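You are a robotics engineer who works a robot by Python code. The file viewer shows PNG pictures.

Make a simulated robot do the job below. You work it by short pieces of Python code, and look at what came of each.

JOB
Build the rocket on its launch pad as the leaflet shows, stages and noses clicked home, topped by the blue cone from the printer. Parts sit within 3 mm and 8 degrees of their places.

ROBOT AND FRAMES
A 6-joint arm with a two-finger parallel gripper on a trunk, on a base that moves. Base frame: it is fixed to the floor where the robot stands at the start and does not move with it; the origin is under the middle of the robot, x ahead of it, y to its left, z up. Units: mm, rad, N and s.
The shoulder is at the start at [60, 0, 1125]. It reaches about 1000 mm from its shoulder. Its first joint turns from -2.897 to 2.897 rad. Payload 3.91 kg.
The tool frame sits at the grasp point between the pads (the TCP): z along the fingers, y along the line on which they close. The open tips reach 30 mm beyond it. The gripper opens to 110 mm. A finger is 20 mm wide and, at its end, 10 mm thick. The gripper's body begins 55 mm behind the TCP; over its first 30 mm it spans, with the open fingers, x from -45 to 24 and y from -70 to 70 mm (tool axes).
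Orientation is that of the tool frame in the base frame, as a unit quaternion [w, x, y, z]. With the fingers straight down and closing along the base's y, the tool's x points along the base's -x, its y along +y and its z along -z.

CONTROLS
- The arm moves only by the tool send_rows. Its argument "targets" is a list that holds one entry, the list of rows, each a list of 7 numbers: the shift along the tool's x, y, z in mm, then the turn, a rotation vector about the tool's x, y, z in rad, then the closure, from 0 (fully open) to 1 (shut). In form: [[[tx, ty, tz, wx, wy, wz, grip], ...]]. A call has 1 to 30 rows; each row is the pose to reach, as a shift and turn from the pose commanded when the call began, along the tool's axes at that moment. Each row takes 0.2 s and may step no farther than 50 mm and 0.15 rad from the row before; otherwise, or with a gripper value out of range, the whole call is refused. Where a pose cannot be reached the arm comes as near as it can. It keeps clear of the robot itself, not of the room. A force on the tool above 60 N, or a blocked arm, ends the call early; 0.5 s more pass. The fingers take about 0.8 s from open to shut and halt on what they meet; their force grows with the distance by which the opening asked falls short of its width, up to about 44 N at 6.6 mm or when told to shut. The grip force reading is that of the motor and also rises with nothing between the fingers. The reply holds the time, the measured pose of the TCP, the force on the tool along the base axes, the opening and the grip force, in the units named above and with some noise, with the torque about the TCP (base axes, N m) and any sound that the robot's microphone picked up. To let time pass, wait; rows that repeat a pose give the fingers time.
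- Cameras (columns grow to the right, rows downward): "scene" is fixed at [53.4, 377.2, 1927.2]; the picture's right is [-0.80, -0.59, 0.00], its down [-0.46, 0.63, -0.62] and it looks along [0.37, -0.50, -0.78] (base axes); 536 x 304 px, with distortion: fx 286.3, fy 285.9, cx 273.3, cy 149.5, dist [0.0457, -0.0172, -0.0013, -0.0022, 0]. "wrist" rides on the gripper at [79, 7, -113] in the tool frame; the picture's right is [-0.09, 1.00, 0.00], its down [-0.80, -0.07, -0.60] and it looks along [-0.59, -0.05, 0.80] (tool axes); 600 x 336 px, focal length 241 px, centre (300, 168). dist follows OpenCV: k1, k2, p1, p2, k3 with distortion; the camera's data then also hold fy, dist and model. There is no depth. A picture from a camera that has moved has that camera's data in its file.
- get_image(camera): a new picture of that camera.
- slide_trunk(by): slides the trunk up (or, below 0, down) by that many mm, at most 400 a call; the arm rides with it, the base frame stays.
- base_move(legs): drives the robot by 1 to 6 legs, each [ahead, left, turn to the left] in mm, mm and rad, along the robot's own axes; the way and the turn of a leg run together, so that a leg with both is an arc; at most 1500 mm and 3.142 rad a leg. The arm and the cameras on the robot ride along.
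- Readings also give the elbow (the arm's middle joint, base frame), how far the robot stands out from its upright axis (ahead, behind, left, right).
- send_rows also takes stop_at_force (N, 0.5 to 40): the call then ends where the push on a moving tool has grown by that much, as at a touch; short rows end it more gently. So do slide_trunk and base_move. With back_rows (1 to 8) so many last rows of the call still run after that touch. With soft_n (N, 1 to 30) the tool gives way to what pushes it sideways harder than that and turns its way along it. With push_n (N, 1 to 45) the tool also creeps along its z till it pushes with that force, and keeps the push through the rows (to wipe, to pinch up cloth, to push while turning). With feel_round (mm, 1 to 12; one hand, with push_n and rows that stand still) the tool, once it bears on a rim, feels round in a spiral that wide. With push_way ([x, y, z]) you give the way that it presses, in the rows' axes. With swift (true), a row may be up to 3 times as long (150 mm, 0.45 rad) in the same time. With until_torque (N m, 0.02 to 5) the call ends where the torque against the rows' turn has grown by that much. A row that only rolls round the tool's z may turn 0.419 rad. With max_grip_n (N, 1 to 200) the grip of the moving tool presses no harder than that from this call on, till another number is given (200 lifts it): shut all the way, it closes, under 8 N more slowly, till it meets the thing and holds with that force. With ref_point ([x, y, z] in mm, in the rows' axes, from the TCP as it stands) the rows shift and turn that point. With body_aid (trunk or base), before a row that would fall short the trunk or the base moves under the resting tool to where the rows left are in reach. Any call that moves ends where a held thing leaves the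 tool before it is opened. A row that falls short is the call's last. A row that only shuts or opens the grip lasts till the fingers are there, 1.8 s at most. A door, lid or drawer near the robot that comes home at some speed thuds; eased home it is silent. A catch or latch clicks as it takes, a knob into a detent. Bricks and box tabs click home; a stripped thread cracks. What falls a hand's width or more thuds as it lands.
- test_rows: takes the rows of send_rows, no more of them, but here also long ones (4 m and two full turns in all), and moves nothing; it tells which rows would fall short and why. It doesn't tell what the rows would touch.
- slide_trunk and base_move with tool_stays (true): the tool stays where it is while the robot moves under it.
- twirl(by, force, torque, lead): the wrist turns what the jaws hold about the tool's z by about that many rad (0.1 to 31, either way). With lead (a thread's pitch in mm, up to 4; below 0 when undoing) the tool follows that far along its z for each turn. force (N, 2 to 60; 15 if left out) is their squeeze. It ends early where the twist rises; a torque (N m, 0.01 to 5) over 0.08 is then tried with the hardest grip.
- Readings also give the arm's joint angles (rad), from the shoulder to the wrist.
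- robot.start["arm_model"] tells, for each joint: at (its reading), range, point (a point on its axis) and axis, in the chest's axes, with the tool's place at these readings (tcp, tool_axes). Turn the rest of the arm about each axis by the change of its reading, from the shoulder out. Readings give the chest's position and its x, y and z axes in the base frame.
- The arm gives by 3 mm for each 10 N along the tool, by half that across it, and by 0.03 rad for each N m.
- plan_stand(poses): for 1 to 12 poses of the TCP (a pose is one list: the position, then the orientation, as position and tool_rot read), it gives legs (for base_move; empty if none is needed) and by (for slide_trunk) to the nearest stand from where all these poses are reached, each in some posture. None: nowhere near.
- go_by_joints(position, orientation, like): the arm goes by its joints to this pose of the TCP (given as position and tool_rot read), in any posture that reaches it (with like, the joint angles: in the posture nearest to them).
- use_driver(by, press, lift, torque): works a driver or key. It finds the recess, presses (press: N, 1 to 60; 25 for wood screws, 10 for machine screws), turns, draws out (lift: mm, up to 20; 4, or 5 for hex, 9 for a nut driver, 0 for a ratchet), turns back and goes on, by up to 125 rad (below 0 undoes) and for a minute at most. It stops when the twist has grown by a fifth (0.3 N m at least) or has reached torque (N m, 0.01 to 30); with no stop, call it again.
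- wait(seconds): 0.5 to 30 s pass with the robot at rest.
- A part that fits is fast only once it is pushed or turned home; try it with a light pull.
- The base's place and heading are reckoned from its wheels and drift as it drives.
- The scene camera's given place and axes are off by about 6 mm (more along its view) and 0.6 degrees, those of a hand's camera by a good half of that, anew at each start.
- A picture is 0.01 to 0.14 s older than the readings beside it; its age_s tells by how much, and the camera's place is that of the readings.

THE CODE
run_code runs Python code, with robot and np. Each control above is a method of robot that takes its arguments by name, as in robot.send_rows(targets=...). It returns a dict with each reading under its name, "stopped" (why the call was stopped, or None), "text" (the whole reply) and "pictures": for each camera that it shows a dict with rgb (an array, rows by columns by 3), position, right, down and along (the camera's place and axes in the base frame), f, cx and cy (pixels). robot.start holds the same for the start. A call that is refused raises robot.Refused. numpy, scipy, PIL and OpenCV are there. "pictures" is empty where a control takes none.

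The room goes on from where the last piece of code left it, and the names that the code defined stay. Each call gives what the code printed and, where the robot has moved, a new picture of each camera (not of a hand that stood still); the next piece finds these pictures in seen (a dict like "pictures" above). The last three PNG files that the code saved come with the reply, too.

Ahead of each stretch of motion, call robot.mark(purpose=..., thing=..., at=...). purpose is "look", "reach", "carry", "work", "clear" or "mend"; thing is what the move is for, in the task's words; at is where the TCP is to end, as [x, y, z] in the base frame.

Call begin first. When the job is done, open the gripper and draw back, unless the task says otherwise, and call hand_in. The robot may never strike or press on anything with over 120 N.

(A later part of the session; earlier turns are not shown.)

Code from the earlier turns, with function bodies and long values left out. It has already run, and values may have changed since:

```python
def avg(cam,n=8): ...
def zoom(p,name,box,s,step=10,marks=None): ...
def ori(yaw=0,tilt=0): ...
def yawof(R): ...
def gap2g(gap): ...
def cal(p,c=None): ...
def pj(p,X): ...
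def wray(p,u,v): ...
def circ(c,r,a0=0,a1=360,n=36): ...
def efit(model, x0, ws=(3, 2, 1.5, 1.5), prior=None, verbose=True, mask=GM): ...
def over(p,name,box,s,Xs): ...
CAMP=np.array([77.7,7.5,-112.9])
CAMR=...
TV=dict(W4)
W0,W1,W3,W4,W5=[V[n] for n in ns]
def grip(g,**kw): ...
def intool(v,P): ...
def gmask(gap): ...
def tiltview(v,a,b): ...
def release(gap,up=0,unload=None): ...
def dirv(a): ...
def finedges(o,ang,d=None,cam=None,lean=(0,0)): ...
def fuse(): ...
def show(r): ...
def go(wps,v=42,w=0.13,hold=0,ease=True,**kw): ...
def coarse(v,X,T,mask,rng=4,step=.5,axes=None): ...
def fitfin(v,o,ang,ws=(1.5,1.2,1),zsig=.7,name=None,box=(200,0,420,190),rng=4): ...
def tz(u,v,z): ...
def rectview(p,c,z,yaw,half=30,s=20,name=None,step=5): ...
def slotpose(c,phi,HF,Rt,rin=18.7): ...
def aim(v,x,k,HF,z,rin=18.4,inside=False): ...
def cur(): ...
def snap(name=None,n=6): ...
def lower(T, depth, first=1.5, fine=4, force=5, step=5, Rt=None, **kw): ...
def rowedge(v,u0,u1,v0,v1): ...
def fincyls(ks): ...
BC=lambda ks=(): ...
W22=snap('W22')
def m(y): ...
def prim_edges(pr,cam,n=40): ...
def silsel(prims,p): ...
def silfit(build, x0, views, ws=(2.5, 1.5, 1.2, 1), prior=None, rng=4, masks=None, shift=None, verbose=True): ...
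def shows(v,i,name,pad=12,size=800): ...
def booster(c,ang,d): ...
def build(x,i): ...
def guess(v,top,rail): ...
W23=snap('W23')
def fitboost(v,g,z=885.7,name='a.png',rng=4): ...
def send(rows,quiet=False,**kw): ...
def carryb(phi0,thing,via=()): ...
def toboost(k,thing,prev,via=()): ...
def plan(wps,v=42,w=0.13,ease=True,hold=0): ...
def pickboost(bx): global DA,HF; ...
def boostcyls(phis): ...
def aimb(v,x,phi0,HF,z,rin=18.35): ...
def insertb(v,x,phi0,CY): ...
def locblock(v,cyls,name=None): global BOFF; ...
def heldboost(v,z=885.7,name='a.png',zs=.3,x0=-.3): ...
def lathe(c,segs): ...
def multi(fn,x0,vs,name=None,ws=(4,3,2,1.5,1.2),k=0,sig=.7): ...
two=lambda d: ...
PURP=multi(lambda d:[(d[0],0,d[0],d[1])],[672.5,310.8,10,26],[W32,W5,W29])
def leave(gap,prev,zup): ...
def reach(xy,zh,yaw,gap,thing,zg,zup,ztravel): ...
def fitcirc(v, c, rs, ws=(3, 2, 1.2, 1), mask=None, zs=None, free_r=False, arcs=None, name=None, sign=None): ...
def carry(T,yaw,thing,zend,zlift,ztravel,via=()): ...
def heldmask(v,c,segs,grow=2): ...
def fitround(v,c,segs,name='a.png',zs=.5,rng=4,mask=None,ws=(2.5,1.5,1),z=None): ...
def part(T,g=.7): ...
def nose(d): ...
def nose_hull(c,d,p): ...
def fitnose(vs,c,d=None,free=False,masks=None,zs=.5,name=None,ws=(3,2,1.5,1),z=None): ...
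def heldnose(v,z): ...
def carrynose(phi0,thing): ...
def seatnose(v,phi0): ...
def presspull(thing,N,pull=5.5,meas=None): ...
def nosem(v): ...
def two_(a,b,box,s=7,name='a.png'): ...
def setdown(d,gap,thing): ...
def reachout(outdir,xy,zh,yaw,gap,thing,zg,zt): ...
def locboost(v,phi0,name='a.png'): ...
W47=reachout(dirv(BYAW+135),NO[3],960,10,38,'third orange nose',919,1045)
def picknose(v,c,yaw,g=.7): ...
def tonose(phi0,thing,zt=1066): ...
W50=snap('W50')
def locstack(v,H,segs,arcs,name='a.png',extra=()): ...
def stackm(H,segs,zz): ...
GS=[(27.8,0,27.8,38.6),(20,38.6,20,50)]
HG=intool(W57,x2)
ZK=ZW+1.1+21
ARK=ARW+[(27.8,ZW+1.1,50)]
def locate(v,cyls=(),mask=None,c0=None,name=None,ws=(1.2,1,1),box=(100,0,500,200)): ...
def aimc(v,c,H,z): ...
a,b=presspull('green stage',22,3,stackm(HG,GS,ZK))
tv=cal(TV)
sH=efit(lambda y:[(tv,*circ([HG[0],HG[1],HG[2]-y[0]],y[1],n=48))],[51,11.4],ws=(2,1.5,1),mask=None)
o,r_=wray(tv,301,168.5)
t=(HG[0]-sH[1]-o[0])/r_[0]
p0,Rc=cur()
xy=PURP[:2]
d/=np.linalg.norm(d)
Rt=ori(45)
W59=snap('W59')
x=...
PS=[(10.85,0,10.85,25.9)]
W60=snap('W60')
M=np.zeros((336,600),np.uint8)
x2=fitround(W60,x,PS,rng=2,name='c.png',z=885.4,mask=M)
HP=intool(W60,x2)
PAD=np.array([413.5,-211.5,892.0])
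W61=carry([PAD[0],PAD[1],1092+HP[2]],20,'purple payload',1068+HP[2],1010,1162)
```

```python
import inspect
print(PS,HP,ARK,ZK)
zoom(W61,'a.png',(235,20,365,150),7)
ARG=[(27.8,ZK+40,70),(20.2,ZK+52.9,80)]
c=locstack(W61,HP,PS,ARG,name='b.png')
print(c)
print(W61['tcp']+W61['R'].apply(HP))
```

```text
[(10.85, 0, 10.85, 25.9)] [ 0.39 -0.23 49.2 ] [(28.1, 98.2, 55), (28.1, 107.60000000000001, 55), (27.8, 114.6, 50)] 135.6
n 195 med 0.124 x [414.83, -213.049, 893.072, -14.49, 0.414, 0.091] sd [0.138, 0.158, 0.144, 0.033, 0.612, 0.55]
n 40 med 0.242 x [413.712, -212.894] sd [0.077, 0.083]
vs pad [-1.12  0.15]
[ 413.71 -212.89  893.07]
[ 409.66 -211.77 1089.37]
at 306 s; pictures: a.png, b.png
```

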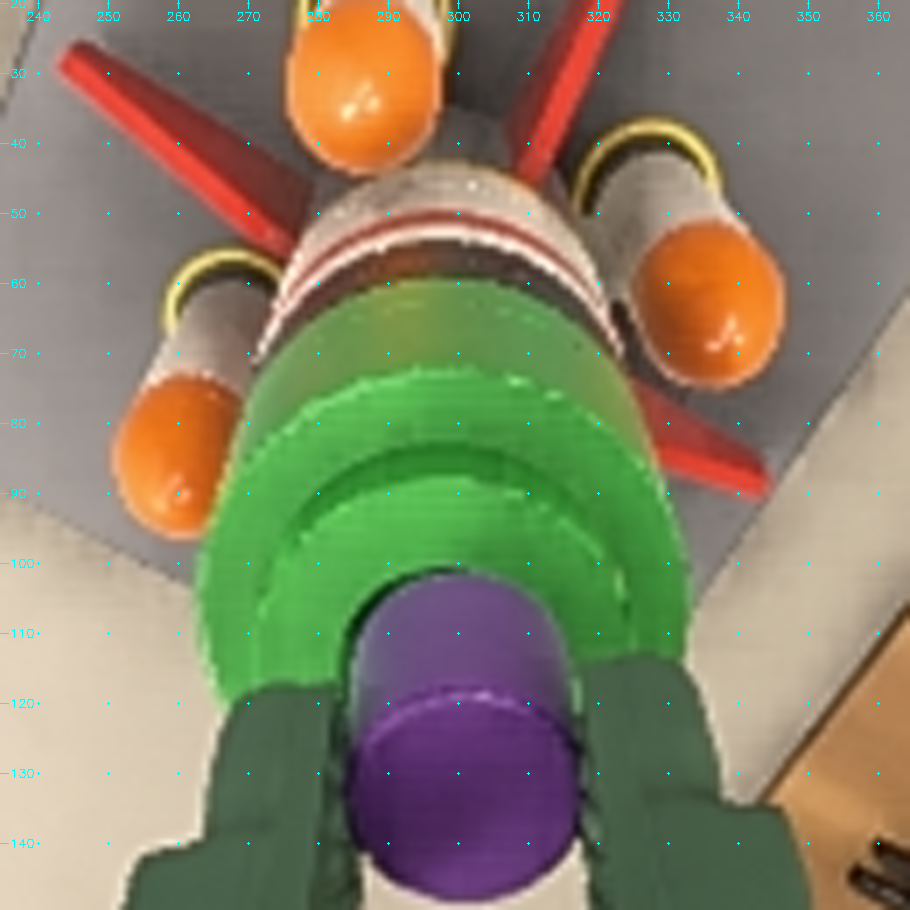

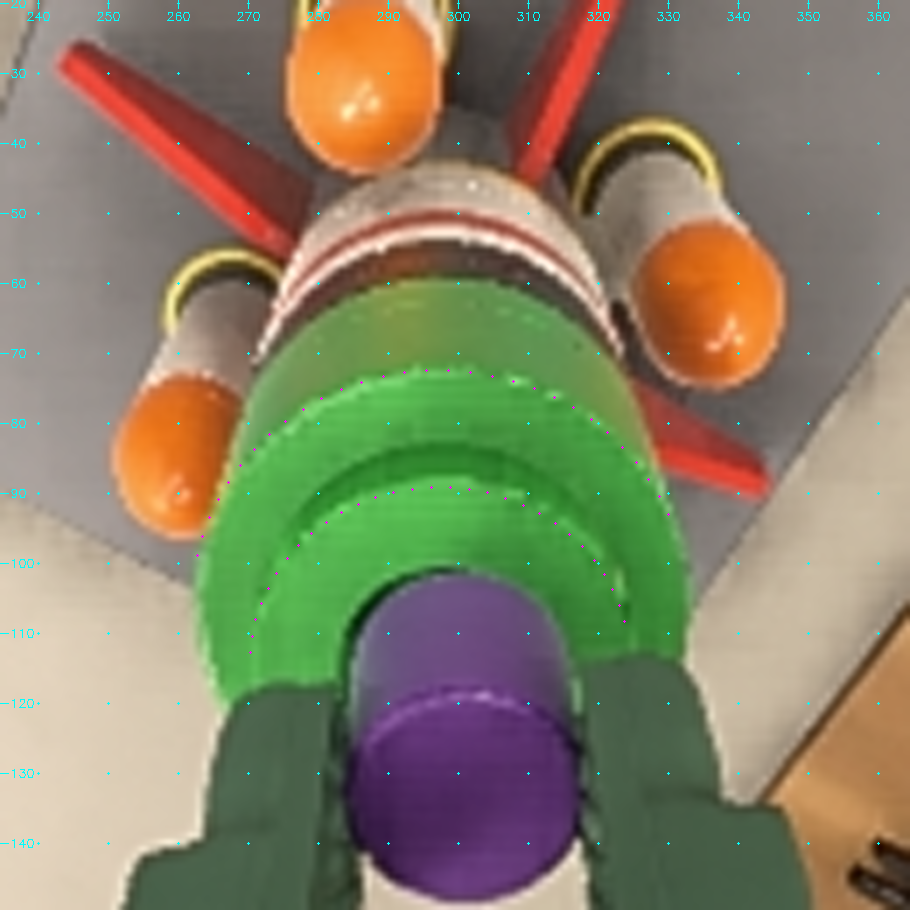

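```python
T=aimc(W61,c,HP,ZK+52.9+3)
robot.mark(purpose='carry',thing='purple payload',at=[T[0],T[1],1117.5])
p0,Rc=cur(); print(p0,T)
r=go([(part(T,.85),)],v=10)
W62=snap(); c=locstack(W62,HP,PS,ARG,name='b.png'); print(c,W62['tcp']+W62['R'].apply(HP))
```

```text
shift [ 4.05 -1.12 -4.8 ]
[ 409.87 -211.7  1138.58] [ 413.92 -212.83 1133.78]
t 306.5 p [414.1, -212.1, 1133.8] yaw 19.9 z [0.001, 0.006, -1.0] F [0.2, 0.1, 0.2] T [-0.01, 0.0, -0.01] gap 20.2 43.6 stop None []
n 187 med 0.116 x [414.625, -212.113, 892.842, -14.568, 0.161, 0.087] sd [0.128, 0.131, 0.132, 0.03, 0.512, 0.515]
n 42 med 0.377 x [413.378, -212.052] sd [0.123, 0.156]
vs pad [-1.25  0.06]
[ 413.38 -212.05  892.84] [ 413.9  -212.15 1084.58]
at 306 s; pictures: scene, wrist, b.png
```

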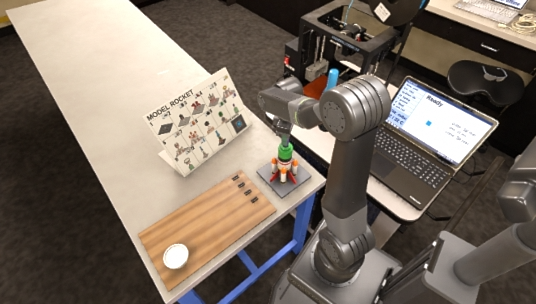

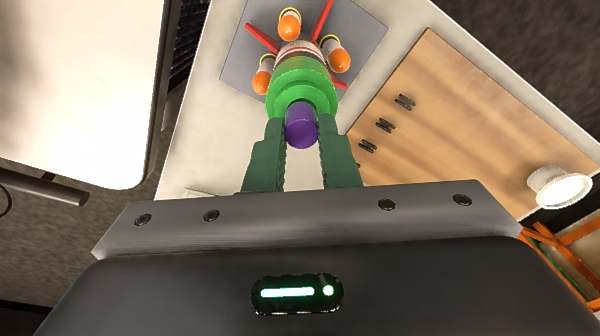

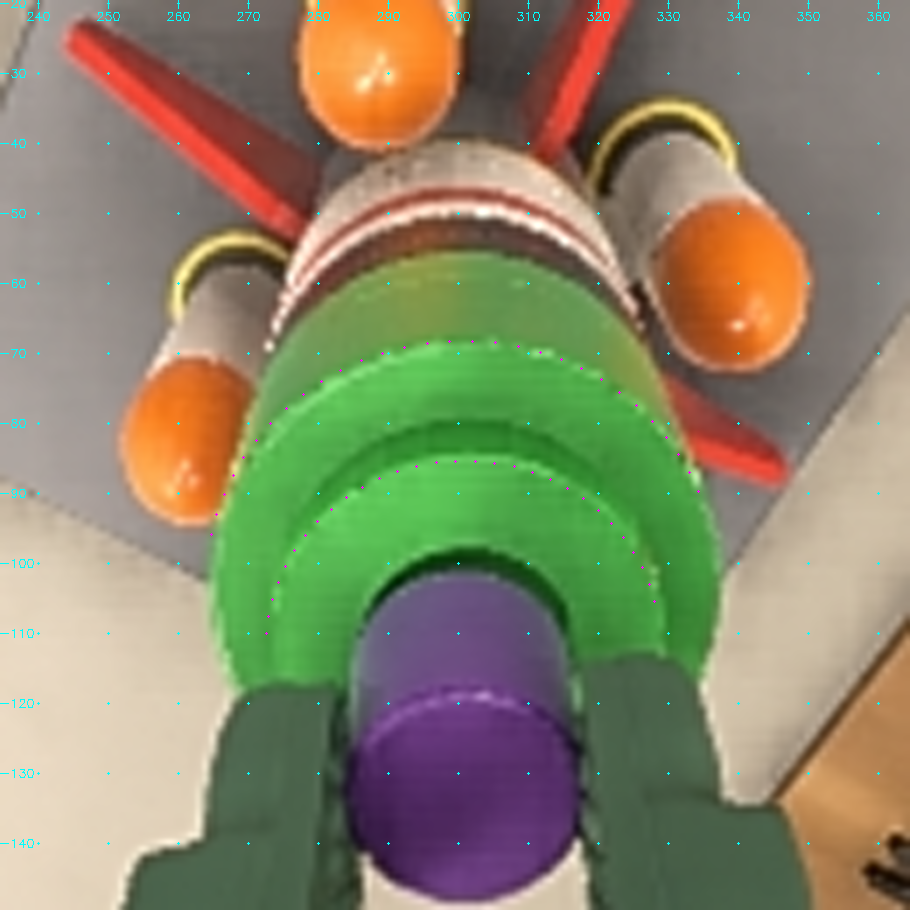

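```python
v=W62; p=cal(v); a=yawof(v['R'])+180
M=gmask(v['gap'])
zr=c[2]+ZK+52.9
def m(y): return [(p,*circ([y[0],y[1],zr],11.1,a-55,a+55,24))]
y=efit(m,c[:2],ws=(1.2,1,.8),mask=M)
pb=v['tcp']+v['R'].apply(HP)
def m2(y): return [(p,*circ([y[0],y[1],pb[2]],10.7,a-45,a+45,24))]
y2=efit(m2,pb[:2],ws=(1.2,1,.8),mask=M)
print(y,y2,y-y2)
over(p,'a.png',(275,85,325,135),16,[m(y)[0][1],m2(y2)[0][1]])
```

```text
n 24 med 0.04 x [412.783, -211.798] sd [0.02, 0.028]
n 24 med 0.08 x [413.474, -212.291] sd [0.024, 0.041]
[ 412.78 -211.8 ] [ 413.47 -212.29] [-0.69  0.49]
at 306 s; pictures: a.png
```

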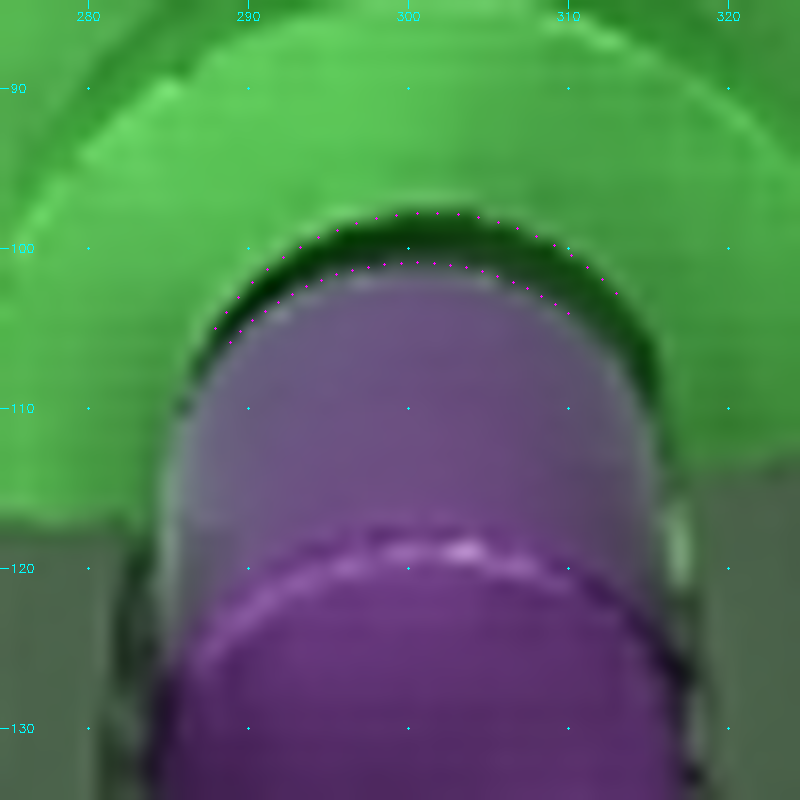

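```python
p0,Rc=cur(); T=p0+[-.6,.35,0]
r=lower(T,20,first=1,fine=4.5,force=4,step=3)
W63=snap(); print(stackm(HP,PS,ZK)(W63)); zoom(W63,'a.png',(235,20,365,150),7)
```

```text
t 308.8 p [414.3, -211.4, 1117.8] yaw 19.9 z [0.0, 0.006, -1.0] F [-0.6, -0.6, 1.6] T [-0.01, 0.01, 0.0] gap 20.2 43.5 stop stopped in row 9: the force on the tool changed by as much as was asked; the commanded pose now lies on the row's line, as far along as the tool got []
n 188 med 0.109 x [414.75, -212.583, 892.744, -14.509, 0.321, 0.039] sd [0.111, 0.122, 0.113, 0.027, 0.51, 0.48]
40.24199358782769
at 309 s; pictures: scene, wrist, a.png
```

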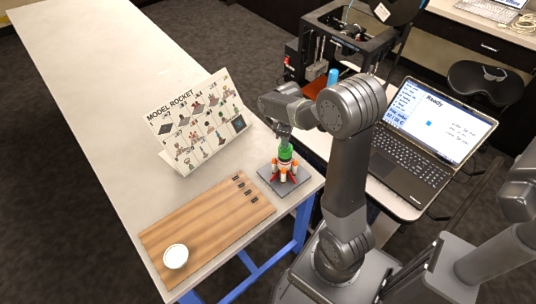

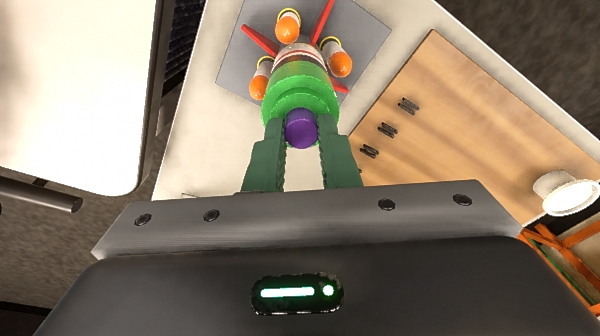

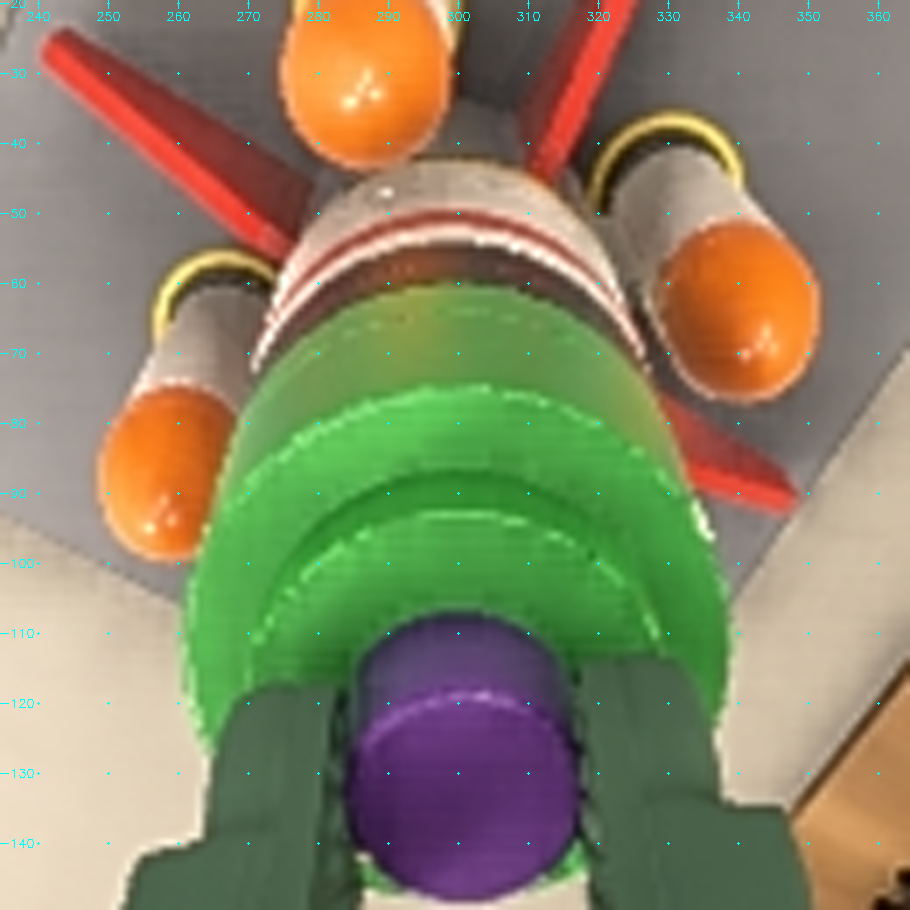

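```python
from PIL import Image
ims=[]
for n in ['W1','W23','W29','W32','W38','W39','W48','W63']:
    v=globals()[n]; p=cal(v); uv=pj(p,np.array([[499,299,910.]]))[0]; print(n,uv.round(),v['tcp'].round(),round(yawof(v['R'])))
    b=[int(uv[0]-50),int(uv[1]-50),int(uv[0]+50),int(uv[1]+50)]
    ims.append(Image.fromarray(v['rgb'].astype(np.uint8)).crop(b).resize((400,400),Image.BICUBIC))
im=Image.new('RGB',(1600,800))
for i,m_ in enumerate(ims): im.paste(m_,((i%4)*400,(i//4)*400))
im.save('a.png')
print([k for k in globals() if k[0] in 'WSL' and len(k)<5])
```

```text
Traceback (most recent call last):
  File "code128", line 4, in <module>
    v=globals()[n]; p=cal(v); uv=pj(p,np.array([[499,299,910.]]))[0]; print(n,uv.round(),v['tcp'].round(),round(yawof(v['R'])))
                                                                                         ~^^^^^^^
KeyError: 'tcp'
at 309 s; pictures: none, as the robot has not moved
```

```python
ims=[]
for n in ['W1','W23','W29','W32','W38','W39','W48','W63']:
    v=globals()[n]; p=cal(v); uv=pj(p,np.array([[499,299,910.]]))[0]; print(n,uv.round(),np.round(p['position']))
    b=[int(uv[0]-50),int(uv[1]-50),int(uv[0]+50),int(uv[1]+50)]
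    ims.append(Image.fromarray(v['rgb'].astype(np.uint8)).crop(b).resize((400,400),Image.BICUBIC))
im=Image.new('RGB',(1600,800))
for i,m_ in enumerate(ims): im.paste(m_,((i%4)*400,(i//4)*400))
im.save('a.png')
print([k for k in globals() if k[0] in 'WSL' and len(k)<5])
```

```text
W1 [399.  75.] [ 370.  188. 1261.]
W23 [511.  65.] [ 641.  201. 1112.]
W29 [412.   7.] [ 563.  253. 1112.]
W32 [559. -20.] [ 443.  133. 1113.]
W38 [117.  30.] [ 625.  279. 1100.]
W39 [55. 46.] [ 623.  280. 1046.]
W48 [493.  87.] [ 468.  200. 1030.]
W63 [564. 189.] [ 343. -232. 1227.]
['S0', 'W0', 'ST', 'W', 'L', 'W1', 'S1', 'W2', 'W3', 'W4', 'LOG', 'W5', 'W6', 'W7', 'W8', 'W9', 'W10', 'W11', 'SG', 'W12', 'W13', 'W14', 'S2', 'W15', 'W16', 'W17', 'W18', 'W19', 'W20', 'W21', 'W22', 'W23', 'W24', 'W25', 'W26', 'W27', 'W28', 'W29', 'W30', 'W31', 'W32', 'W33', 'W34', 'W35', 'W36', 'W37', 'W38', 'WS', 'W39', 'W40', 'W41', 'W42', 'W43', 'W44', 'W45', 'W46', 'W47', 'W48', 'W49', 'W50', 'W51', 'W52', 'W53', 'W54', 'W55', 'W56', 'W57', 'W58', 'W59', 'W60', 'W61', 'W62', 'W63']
at 309 s; pictures: a.png
```

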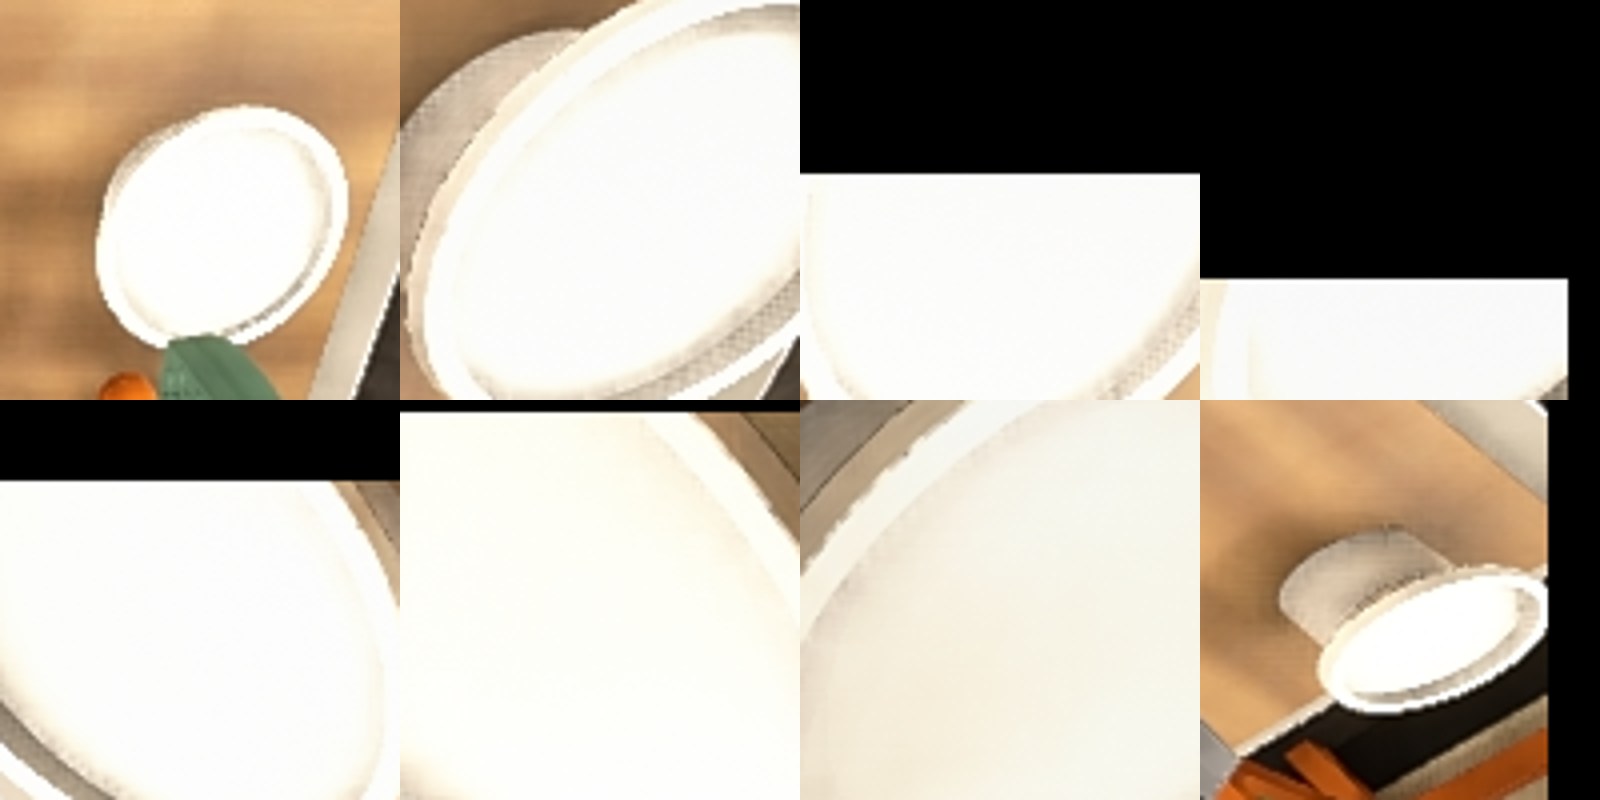

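```python
cands=[]
for k in range(1,64):
    v=globals().get('W%d'%k)
    try:
        p=cal(v); X=np.concatenate([circ([499,299,928],42)[0],circ([499,299,886],28)[0]]); uv=pj(p,X)
        d=np.dot(X-p['position'],p['along']).min()
        ins=((uv[:,0]>2)&(uv[:,0]<598)&(uv[:,1]>2)&(uv[:,1]<200)).mean()
        if ins>.85 and d>0: cands.append(k); print(k,round(ins,2),np.round(p['position']),uv.mean(0).round(),round(np.linalg.norm(p['position']-[499,299,910])))
    except Exception as e: pass
```

```text
1 1.0 [ 370.  188. 1261.] [398.  74.] 390
23 0.96 [ 641.  201. 1112.] [511.  62.] 266
47 0.9 [ 468.  199. 1067.] [457.  59.] 189
50 0.88 [ 586.  198. 1071.] [396. 153.] 209
62 0.86 [ 343. -233. 1243.] [556. 181.] 647
at 309 s; pictures: none, as the robot has not moved
```

```python
def cupseg(x): return [(x[0],0,x[0],x[2]-x[3]),(x[1],x[2]-x[3],x[1],x[2])]
vs=[W23,W1,W47,W50,W63]
x=multi(cupseg,[499,299,28,42,42.5,7],vs,name='a.png',k=0)
shows(W47,2,'b.png',size=700); shows(W63,4,'c.png',size=700)
```

```text
[502.48, 297.94, 27.98, 40.18, 46.67, 6.81] off 2.8
at 309 s; pictures: a.png, b.png, c.png
```

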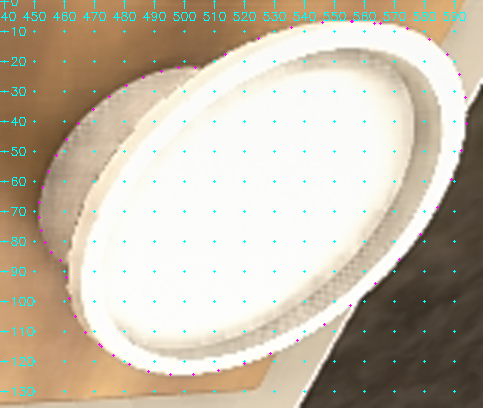

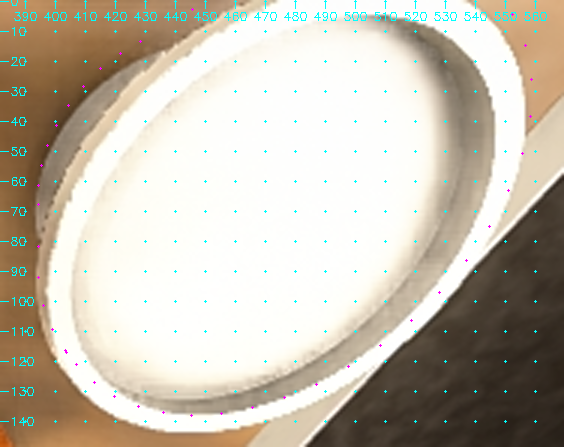

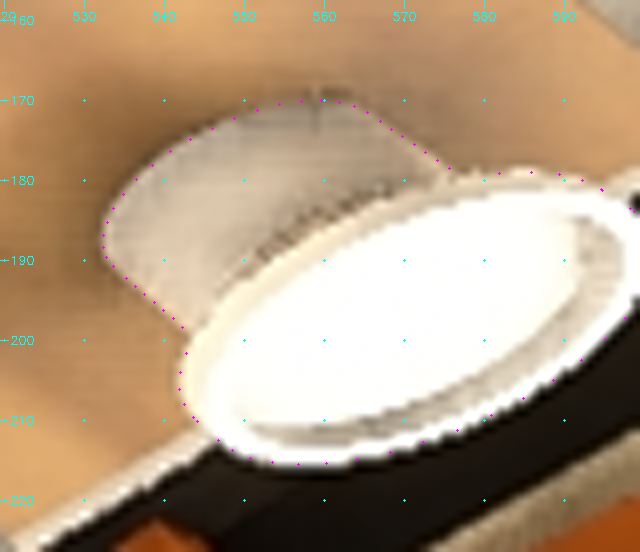

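```python
for H0 in (47,49):
    x=multi(cupseg,[503,299,28,40,H0,7],vs,name='a.png',k=0,ws=(6,5,4,3,2,1.5,1.2))
shows(W47,2,'b.png',size=700); shows(W50,3,'c.png',size=700)
```

```text
[503.04, 297.89, 27.97, 40.13, 46.75, 6.83] off 1.7
[503.04, 297.89, 27.97, 40.13, 46.75, 6.83] off 1.7
at 309 s; pictures: a.png, b.png, c.png
```

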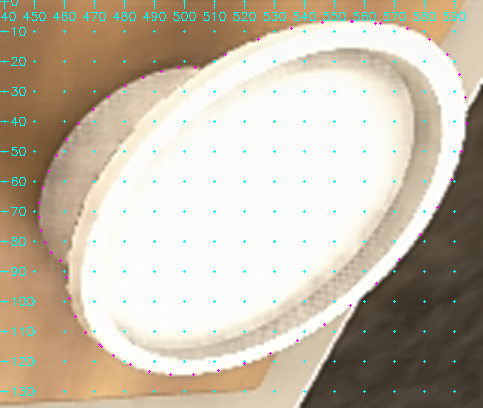

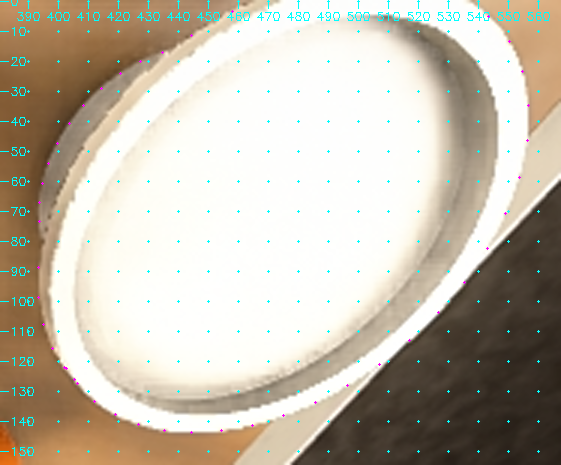

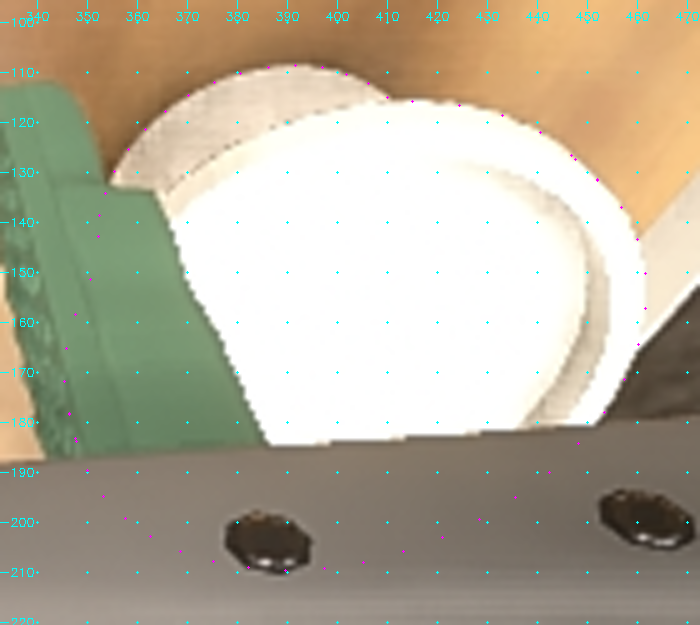

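```python
CUP=x.copy(); CUPS=cupseg(x[2:])
v=W47; p=cal(v); c0=fitround(v,CUP[:2],CUPS,name=None,zs=1.5,rng=2)
def m(y): return [(p,*circ([c0[0],c0[1],c0[2]+46.75],y[0],-60,160,40)),(p,*circ([c0[0],c0[1],c0[2]+46.75-y[1]],y[0],20,120,30))]
y=efit(m,[35.5,5],ws=(4,3,2),mask=gmask(110)); over(p,'a.png',(385,0,565,150),5,[q[1] for q in m(y)])
for k in range(1,64):
    v=globals().get('W%d'%k)
    try:
        p=cal(v); X=np.array([[514,-752,900.],[514,-752,1020]]); uv=pj(p,X); d=np.dot(X-p['position'],p['along']).min()
        if d>0 and ((uv[:,0]>0)&(uv[:,0]<600)&(uv[:,1]>0)&(uv[:,1]<336)).any(): print(k,uv.round().tolist(),np.round(p['position']))
    except Exception as e: pass
```

```text
n 42 med 0.138 x [503.11, 298.16, 884.77] sd [0.03, 0.06, 0.08]
n 54 med 0.09 x [35.776, 6.816] sd [0.016, 0.029]
16 [[429.0, 331.0], [458.0, 409.0]] [ 448.  -99. 1108.]
22 [[15.0, 282.0], [-75.0, 376.0]] [ 301. -178. 1107.]
31 [[231.0, 312.0], [215.0, 385.0]] [ 401. -182. 1132.]
37 [[430.0, 316.0], [461.0, 393.0]] [ 440. -140. 1118.]
40 [[427.0, 306.0], [456.0, 377.0]] [ 437. -141. 1139.]
46 [[245.0, 334.0], [234.0, 404.0]] [ 358. -106. 1120.]
at 309 s; pictures: a.png
```

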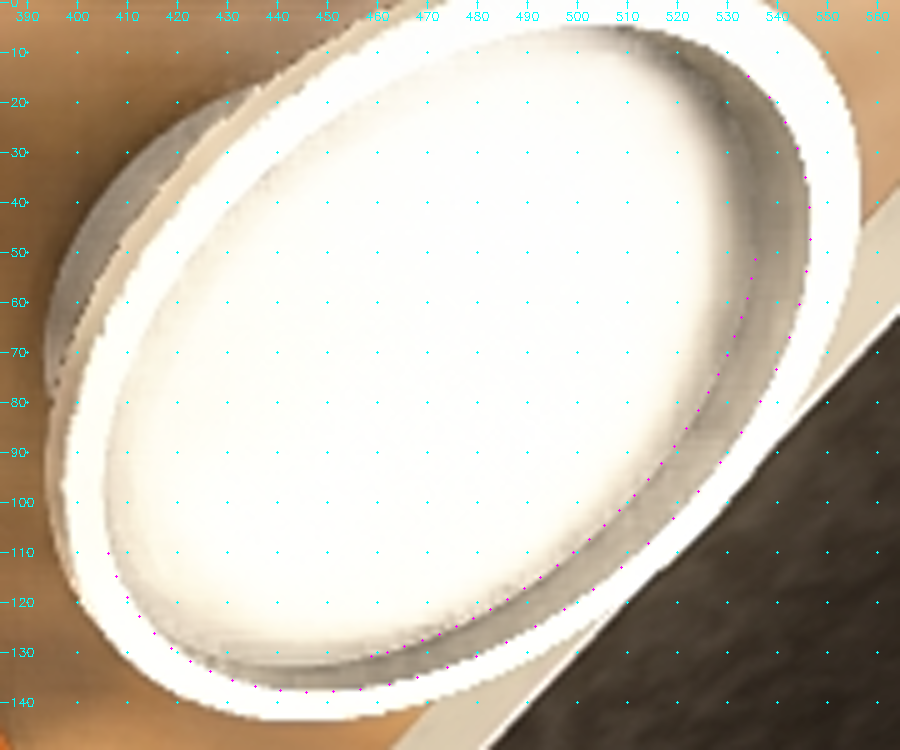

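```python
def fake(pos,R):
    p=dict(W63); pos=np.array(pos,float); p['position']=pos+R.apply(CAMP); p['right'],p['down'],p['along']=(R.as_matrix()@CAMR).T; p['tcp']=pos; p['R']=R; return p
for yw in (0,-10,-20,-30,-40,-110,-120,-130):
    f=cal(fake([413,-212,1155],ori(yw))); print(yw,pj(f,np.array([[514,-752,900.],[514,-752,1020]])).round().tolist())
s=avg('scene',8); zoom(s,'a.png',(270,0,420,130),7)
zoom(W22,'b.png',(0,160,160,336),5)
```

```text
0 [[-2.0, 144.0], [-91.0, 190.0]]
-10 [[49.0, 183.0], [-14.0, 233.0]]
-20 [[95.0, 212.0], [49.0, 262.0]]
-30 [[137.0, 233.0], [104.0, 283.0]]
-40 [[176.0, 249.0], [153.0, 298.0]]
-110 [[427.0, 247.0], [451.0, 296.0]]
-120 [[466.0, 231.0], [500.0, 280.0]]
-130 [[508.0, 209.0], [556.0, 258.0]]
at 309 s; pictures: a.png, b.png
```

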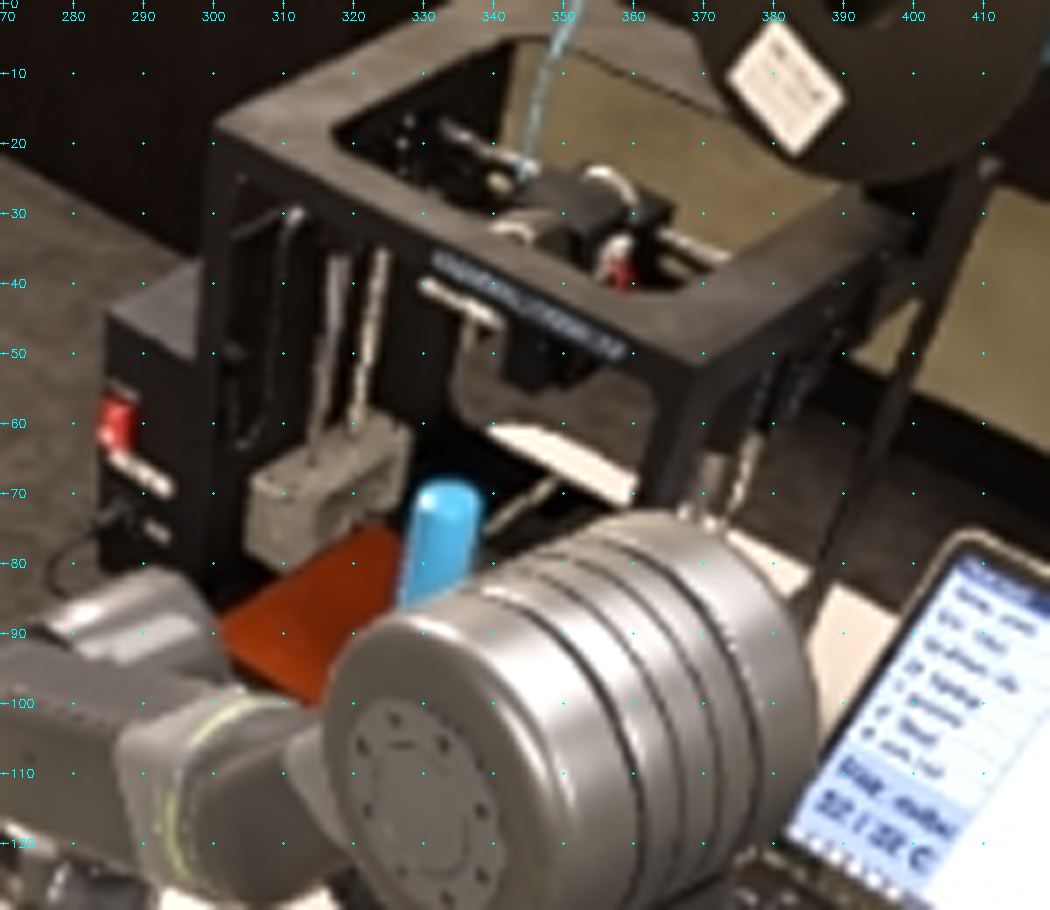

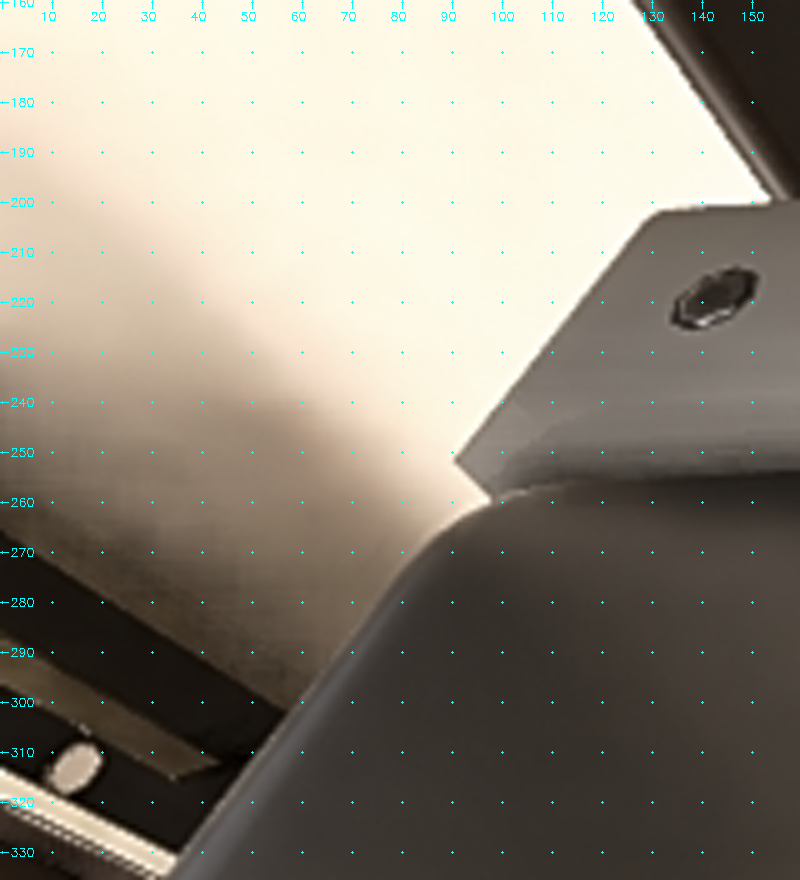

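```python
leave(30,'purple payload',1145)
p0,Rc=cur(); xy=np.array([503.,298.]); d=(xy-p0[:2]); d/=np.linalg.norm(d); Rt=ori(10)
robot.mark(purpose='reach',thing='white cup stage',at=[503,298,947])
go([([p0[0],p0[1],1140],),([*(p0[:2]+20*d),1152],),([*(p0[:2]+130*d),1150],),([*(xy-20*d),1010],Rt,gap2g(100)),([xy[0],xy[1],980],Rt)],v=46,w=.14)
W64=snap(); c=fitround(W64,CUP[:2],CUPS,name='a.png',zs=1.0,rng=4)
s=avg('scene',8); zoom(s,'b.png',(270,0,420,130),7); S3=s
```

```text
t 310.3 p [413.0, -211.4, 1117.6] yaw 19.9 z [-0.001, 0.007, -1.0] F [-0.9, 0.7, -0.1] T [0.02, 0.02, 0.01] gap 30.5 0.0 stop None ['mean force: [-0.04, -0.12, 0.25]']
t 314.4 p [504.6, 297.9, 979.3] yaw 10.1 z [0.004, -0.0, -1.0] F [-1.1, -0.6, 0.4] T [0.0, -0.01, -0.01] gap 100.0 0.1 stop None []
n 48 med 0.146 x [502.69, 297.7, 884.71] sd [0.05, 0.04, 0.12]
at 314 s; pictures: scene, wrist, a.png, b.png
```

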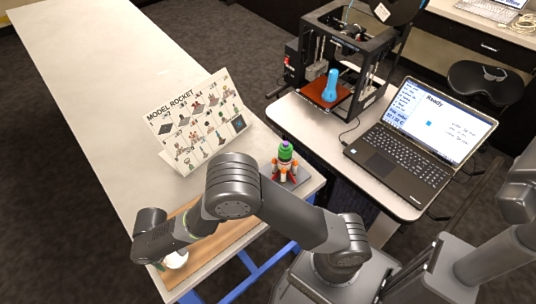

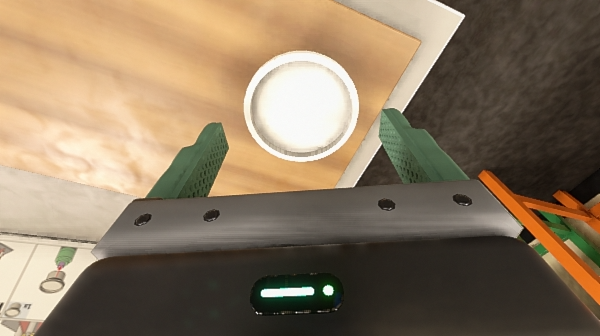

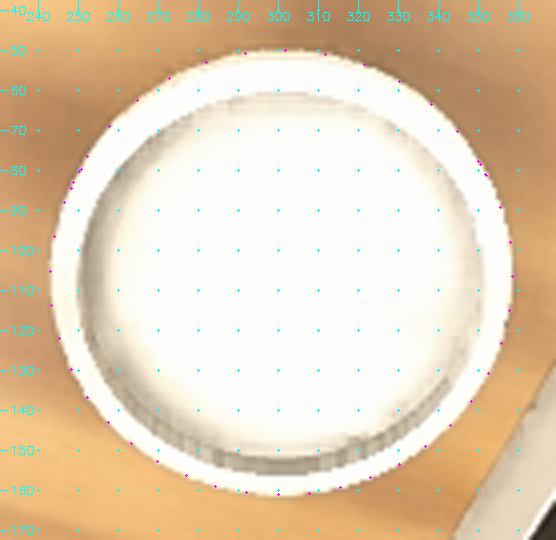

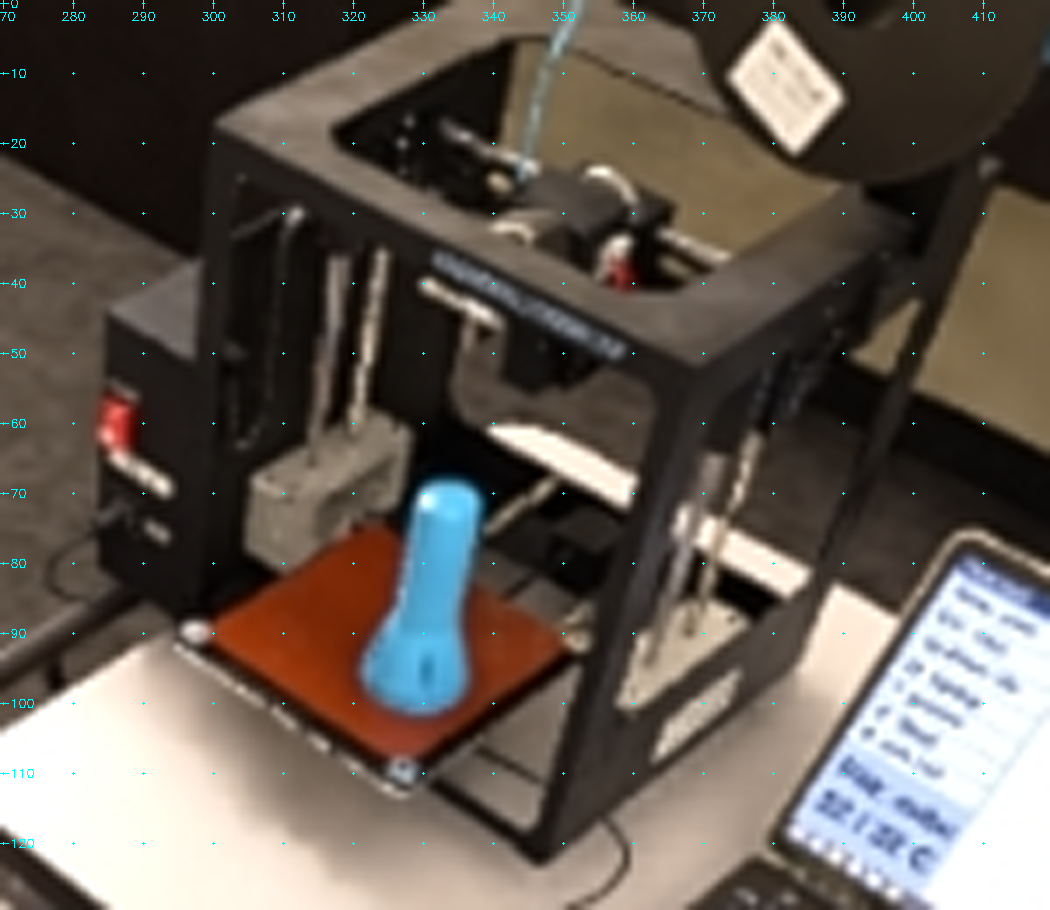

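```python
T=aimc(W64,c,np.array([0.2,-0.2,61.5]),0)
p0,Rc=cur(); T=part(T,.8); print(T)
r=go([([T[0],T[1],965],),(T,)],v=20,stop_at_force=8)
r=grip(1)
W65=snap(); zoom(W65,'a.png',(200,30,400,200),5)
```

```text
shift [ -2.     0.1  -33.14]
[502.98 297.95 946.21]
t 316.1 p [502.3, 297.4, 947.0] yaw 10.2 z [0.005, -0.001, -1.0] F [-0.5, 0.8, -0.2] T [0.0, 0.01, -0.04] gap 100.0 0.0 stop None []
t 317.6 p [502.8, 298.2, 946.8] yaw 10.2 z [0.002, -0.005, -1.0] F [0.1, -0.9, 0.2] T [0.0, 0.01, -0.03] gap 78.9 44.3 stop None ['mean force: [-0.1, -0.1, 0.25]']
at 318 s; pictures: scene, wrist, a.png
```

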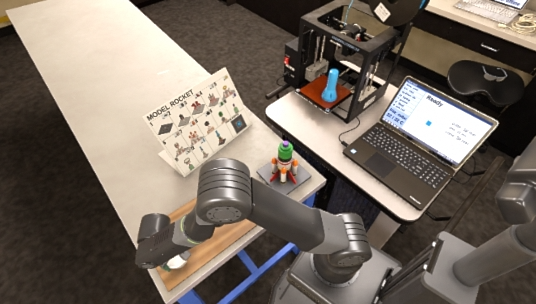

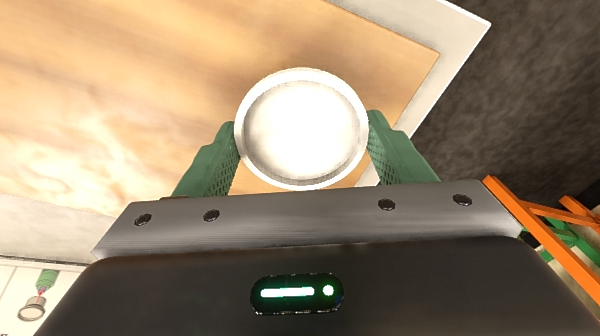

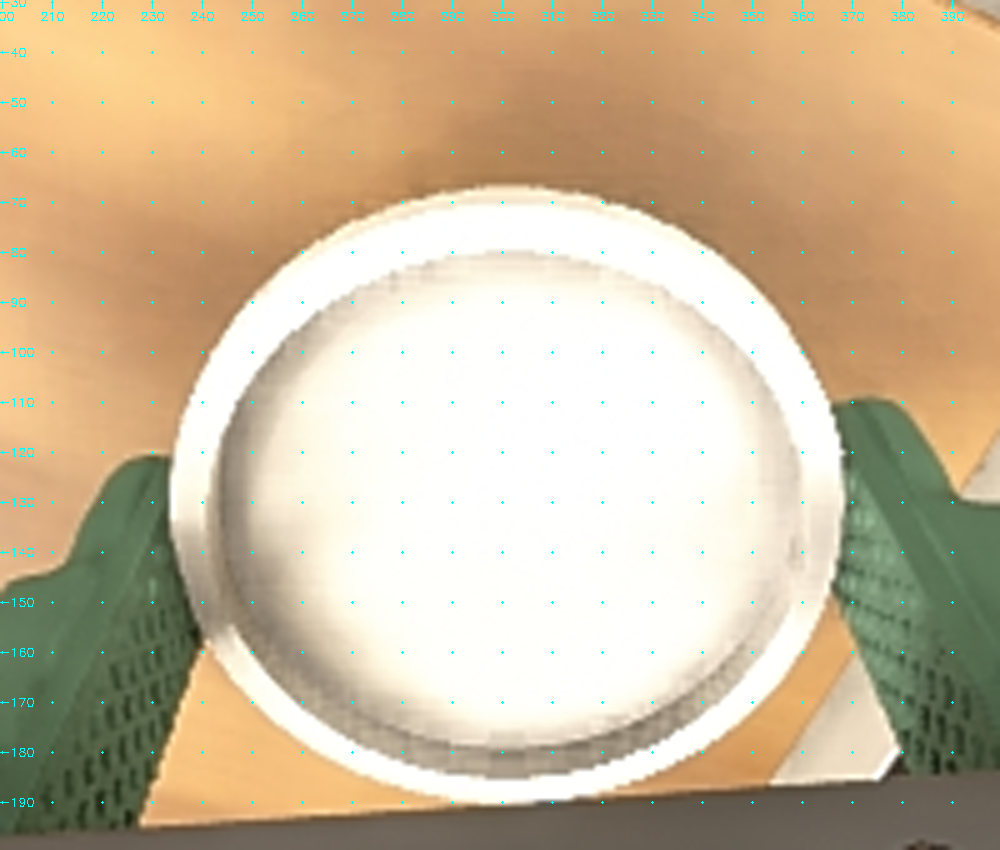

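```python
c=fitround(W65,CUP[:2],CUPS,name=None,zs=1.5,rng=2)
HC=intool(W65,c); print(HC)
tgt=np.array([413.6,-212.2,1102]); T=tgt-ori(-16).apply(HC)
W66=carry(T,-16,'white cup stage',1129,975,1180)
zoom(W66,'a.png',(220,0,380,190),6); zoom(W66,'b.png',(0,120,180,336),5)
```

```text
n 34 med 0.088 x [502.63, 298.03, 884.14] sd [0.03, 0.02, 0.06]
[ 0.21  0.14 62.65]
t 322.2 p [414.1, -211.4, 1165.2] yaw -16.0 z [-0.003, 0.005, -1.0] F [0.1, -0.2, 0.3] T [0.03, 0.02, 0.01] gap 78.9 44.1 stop None []
at 322 s; pictures: scene, wrist, a.png, b.png
```

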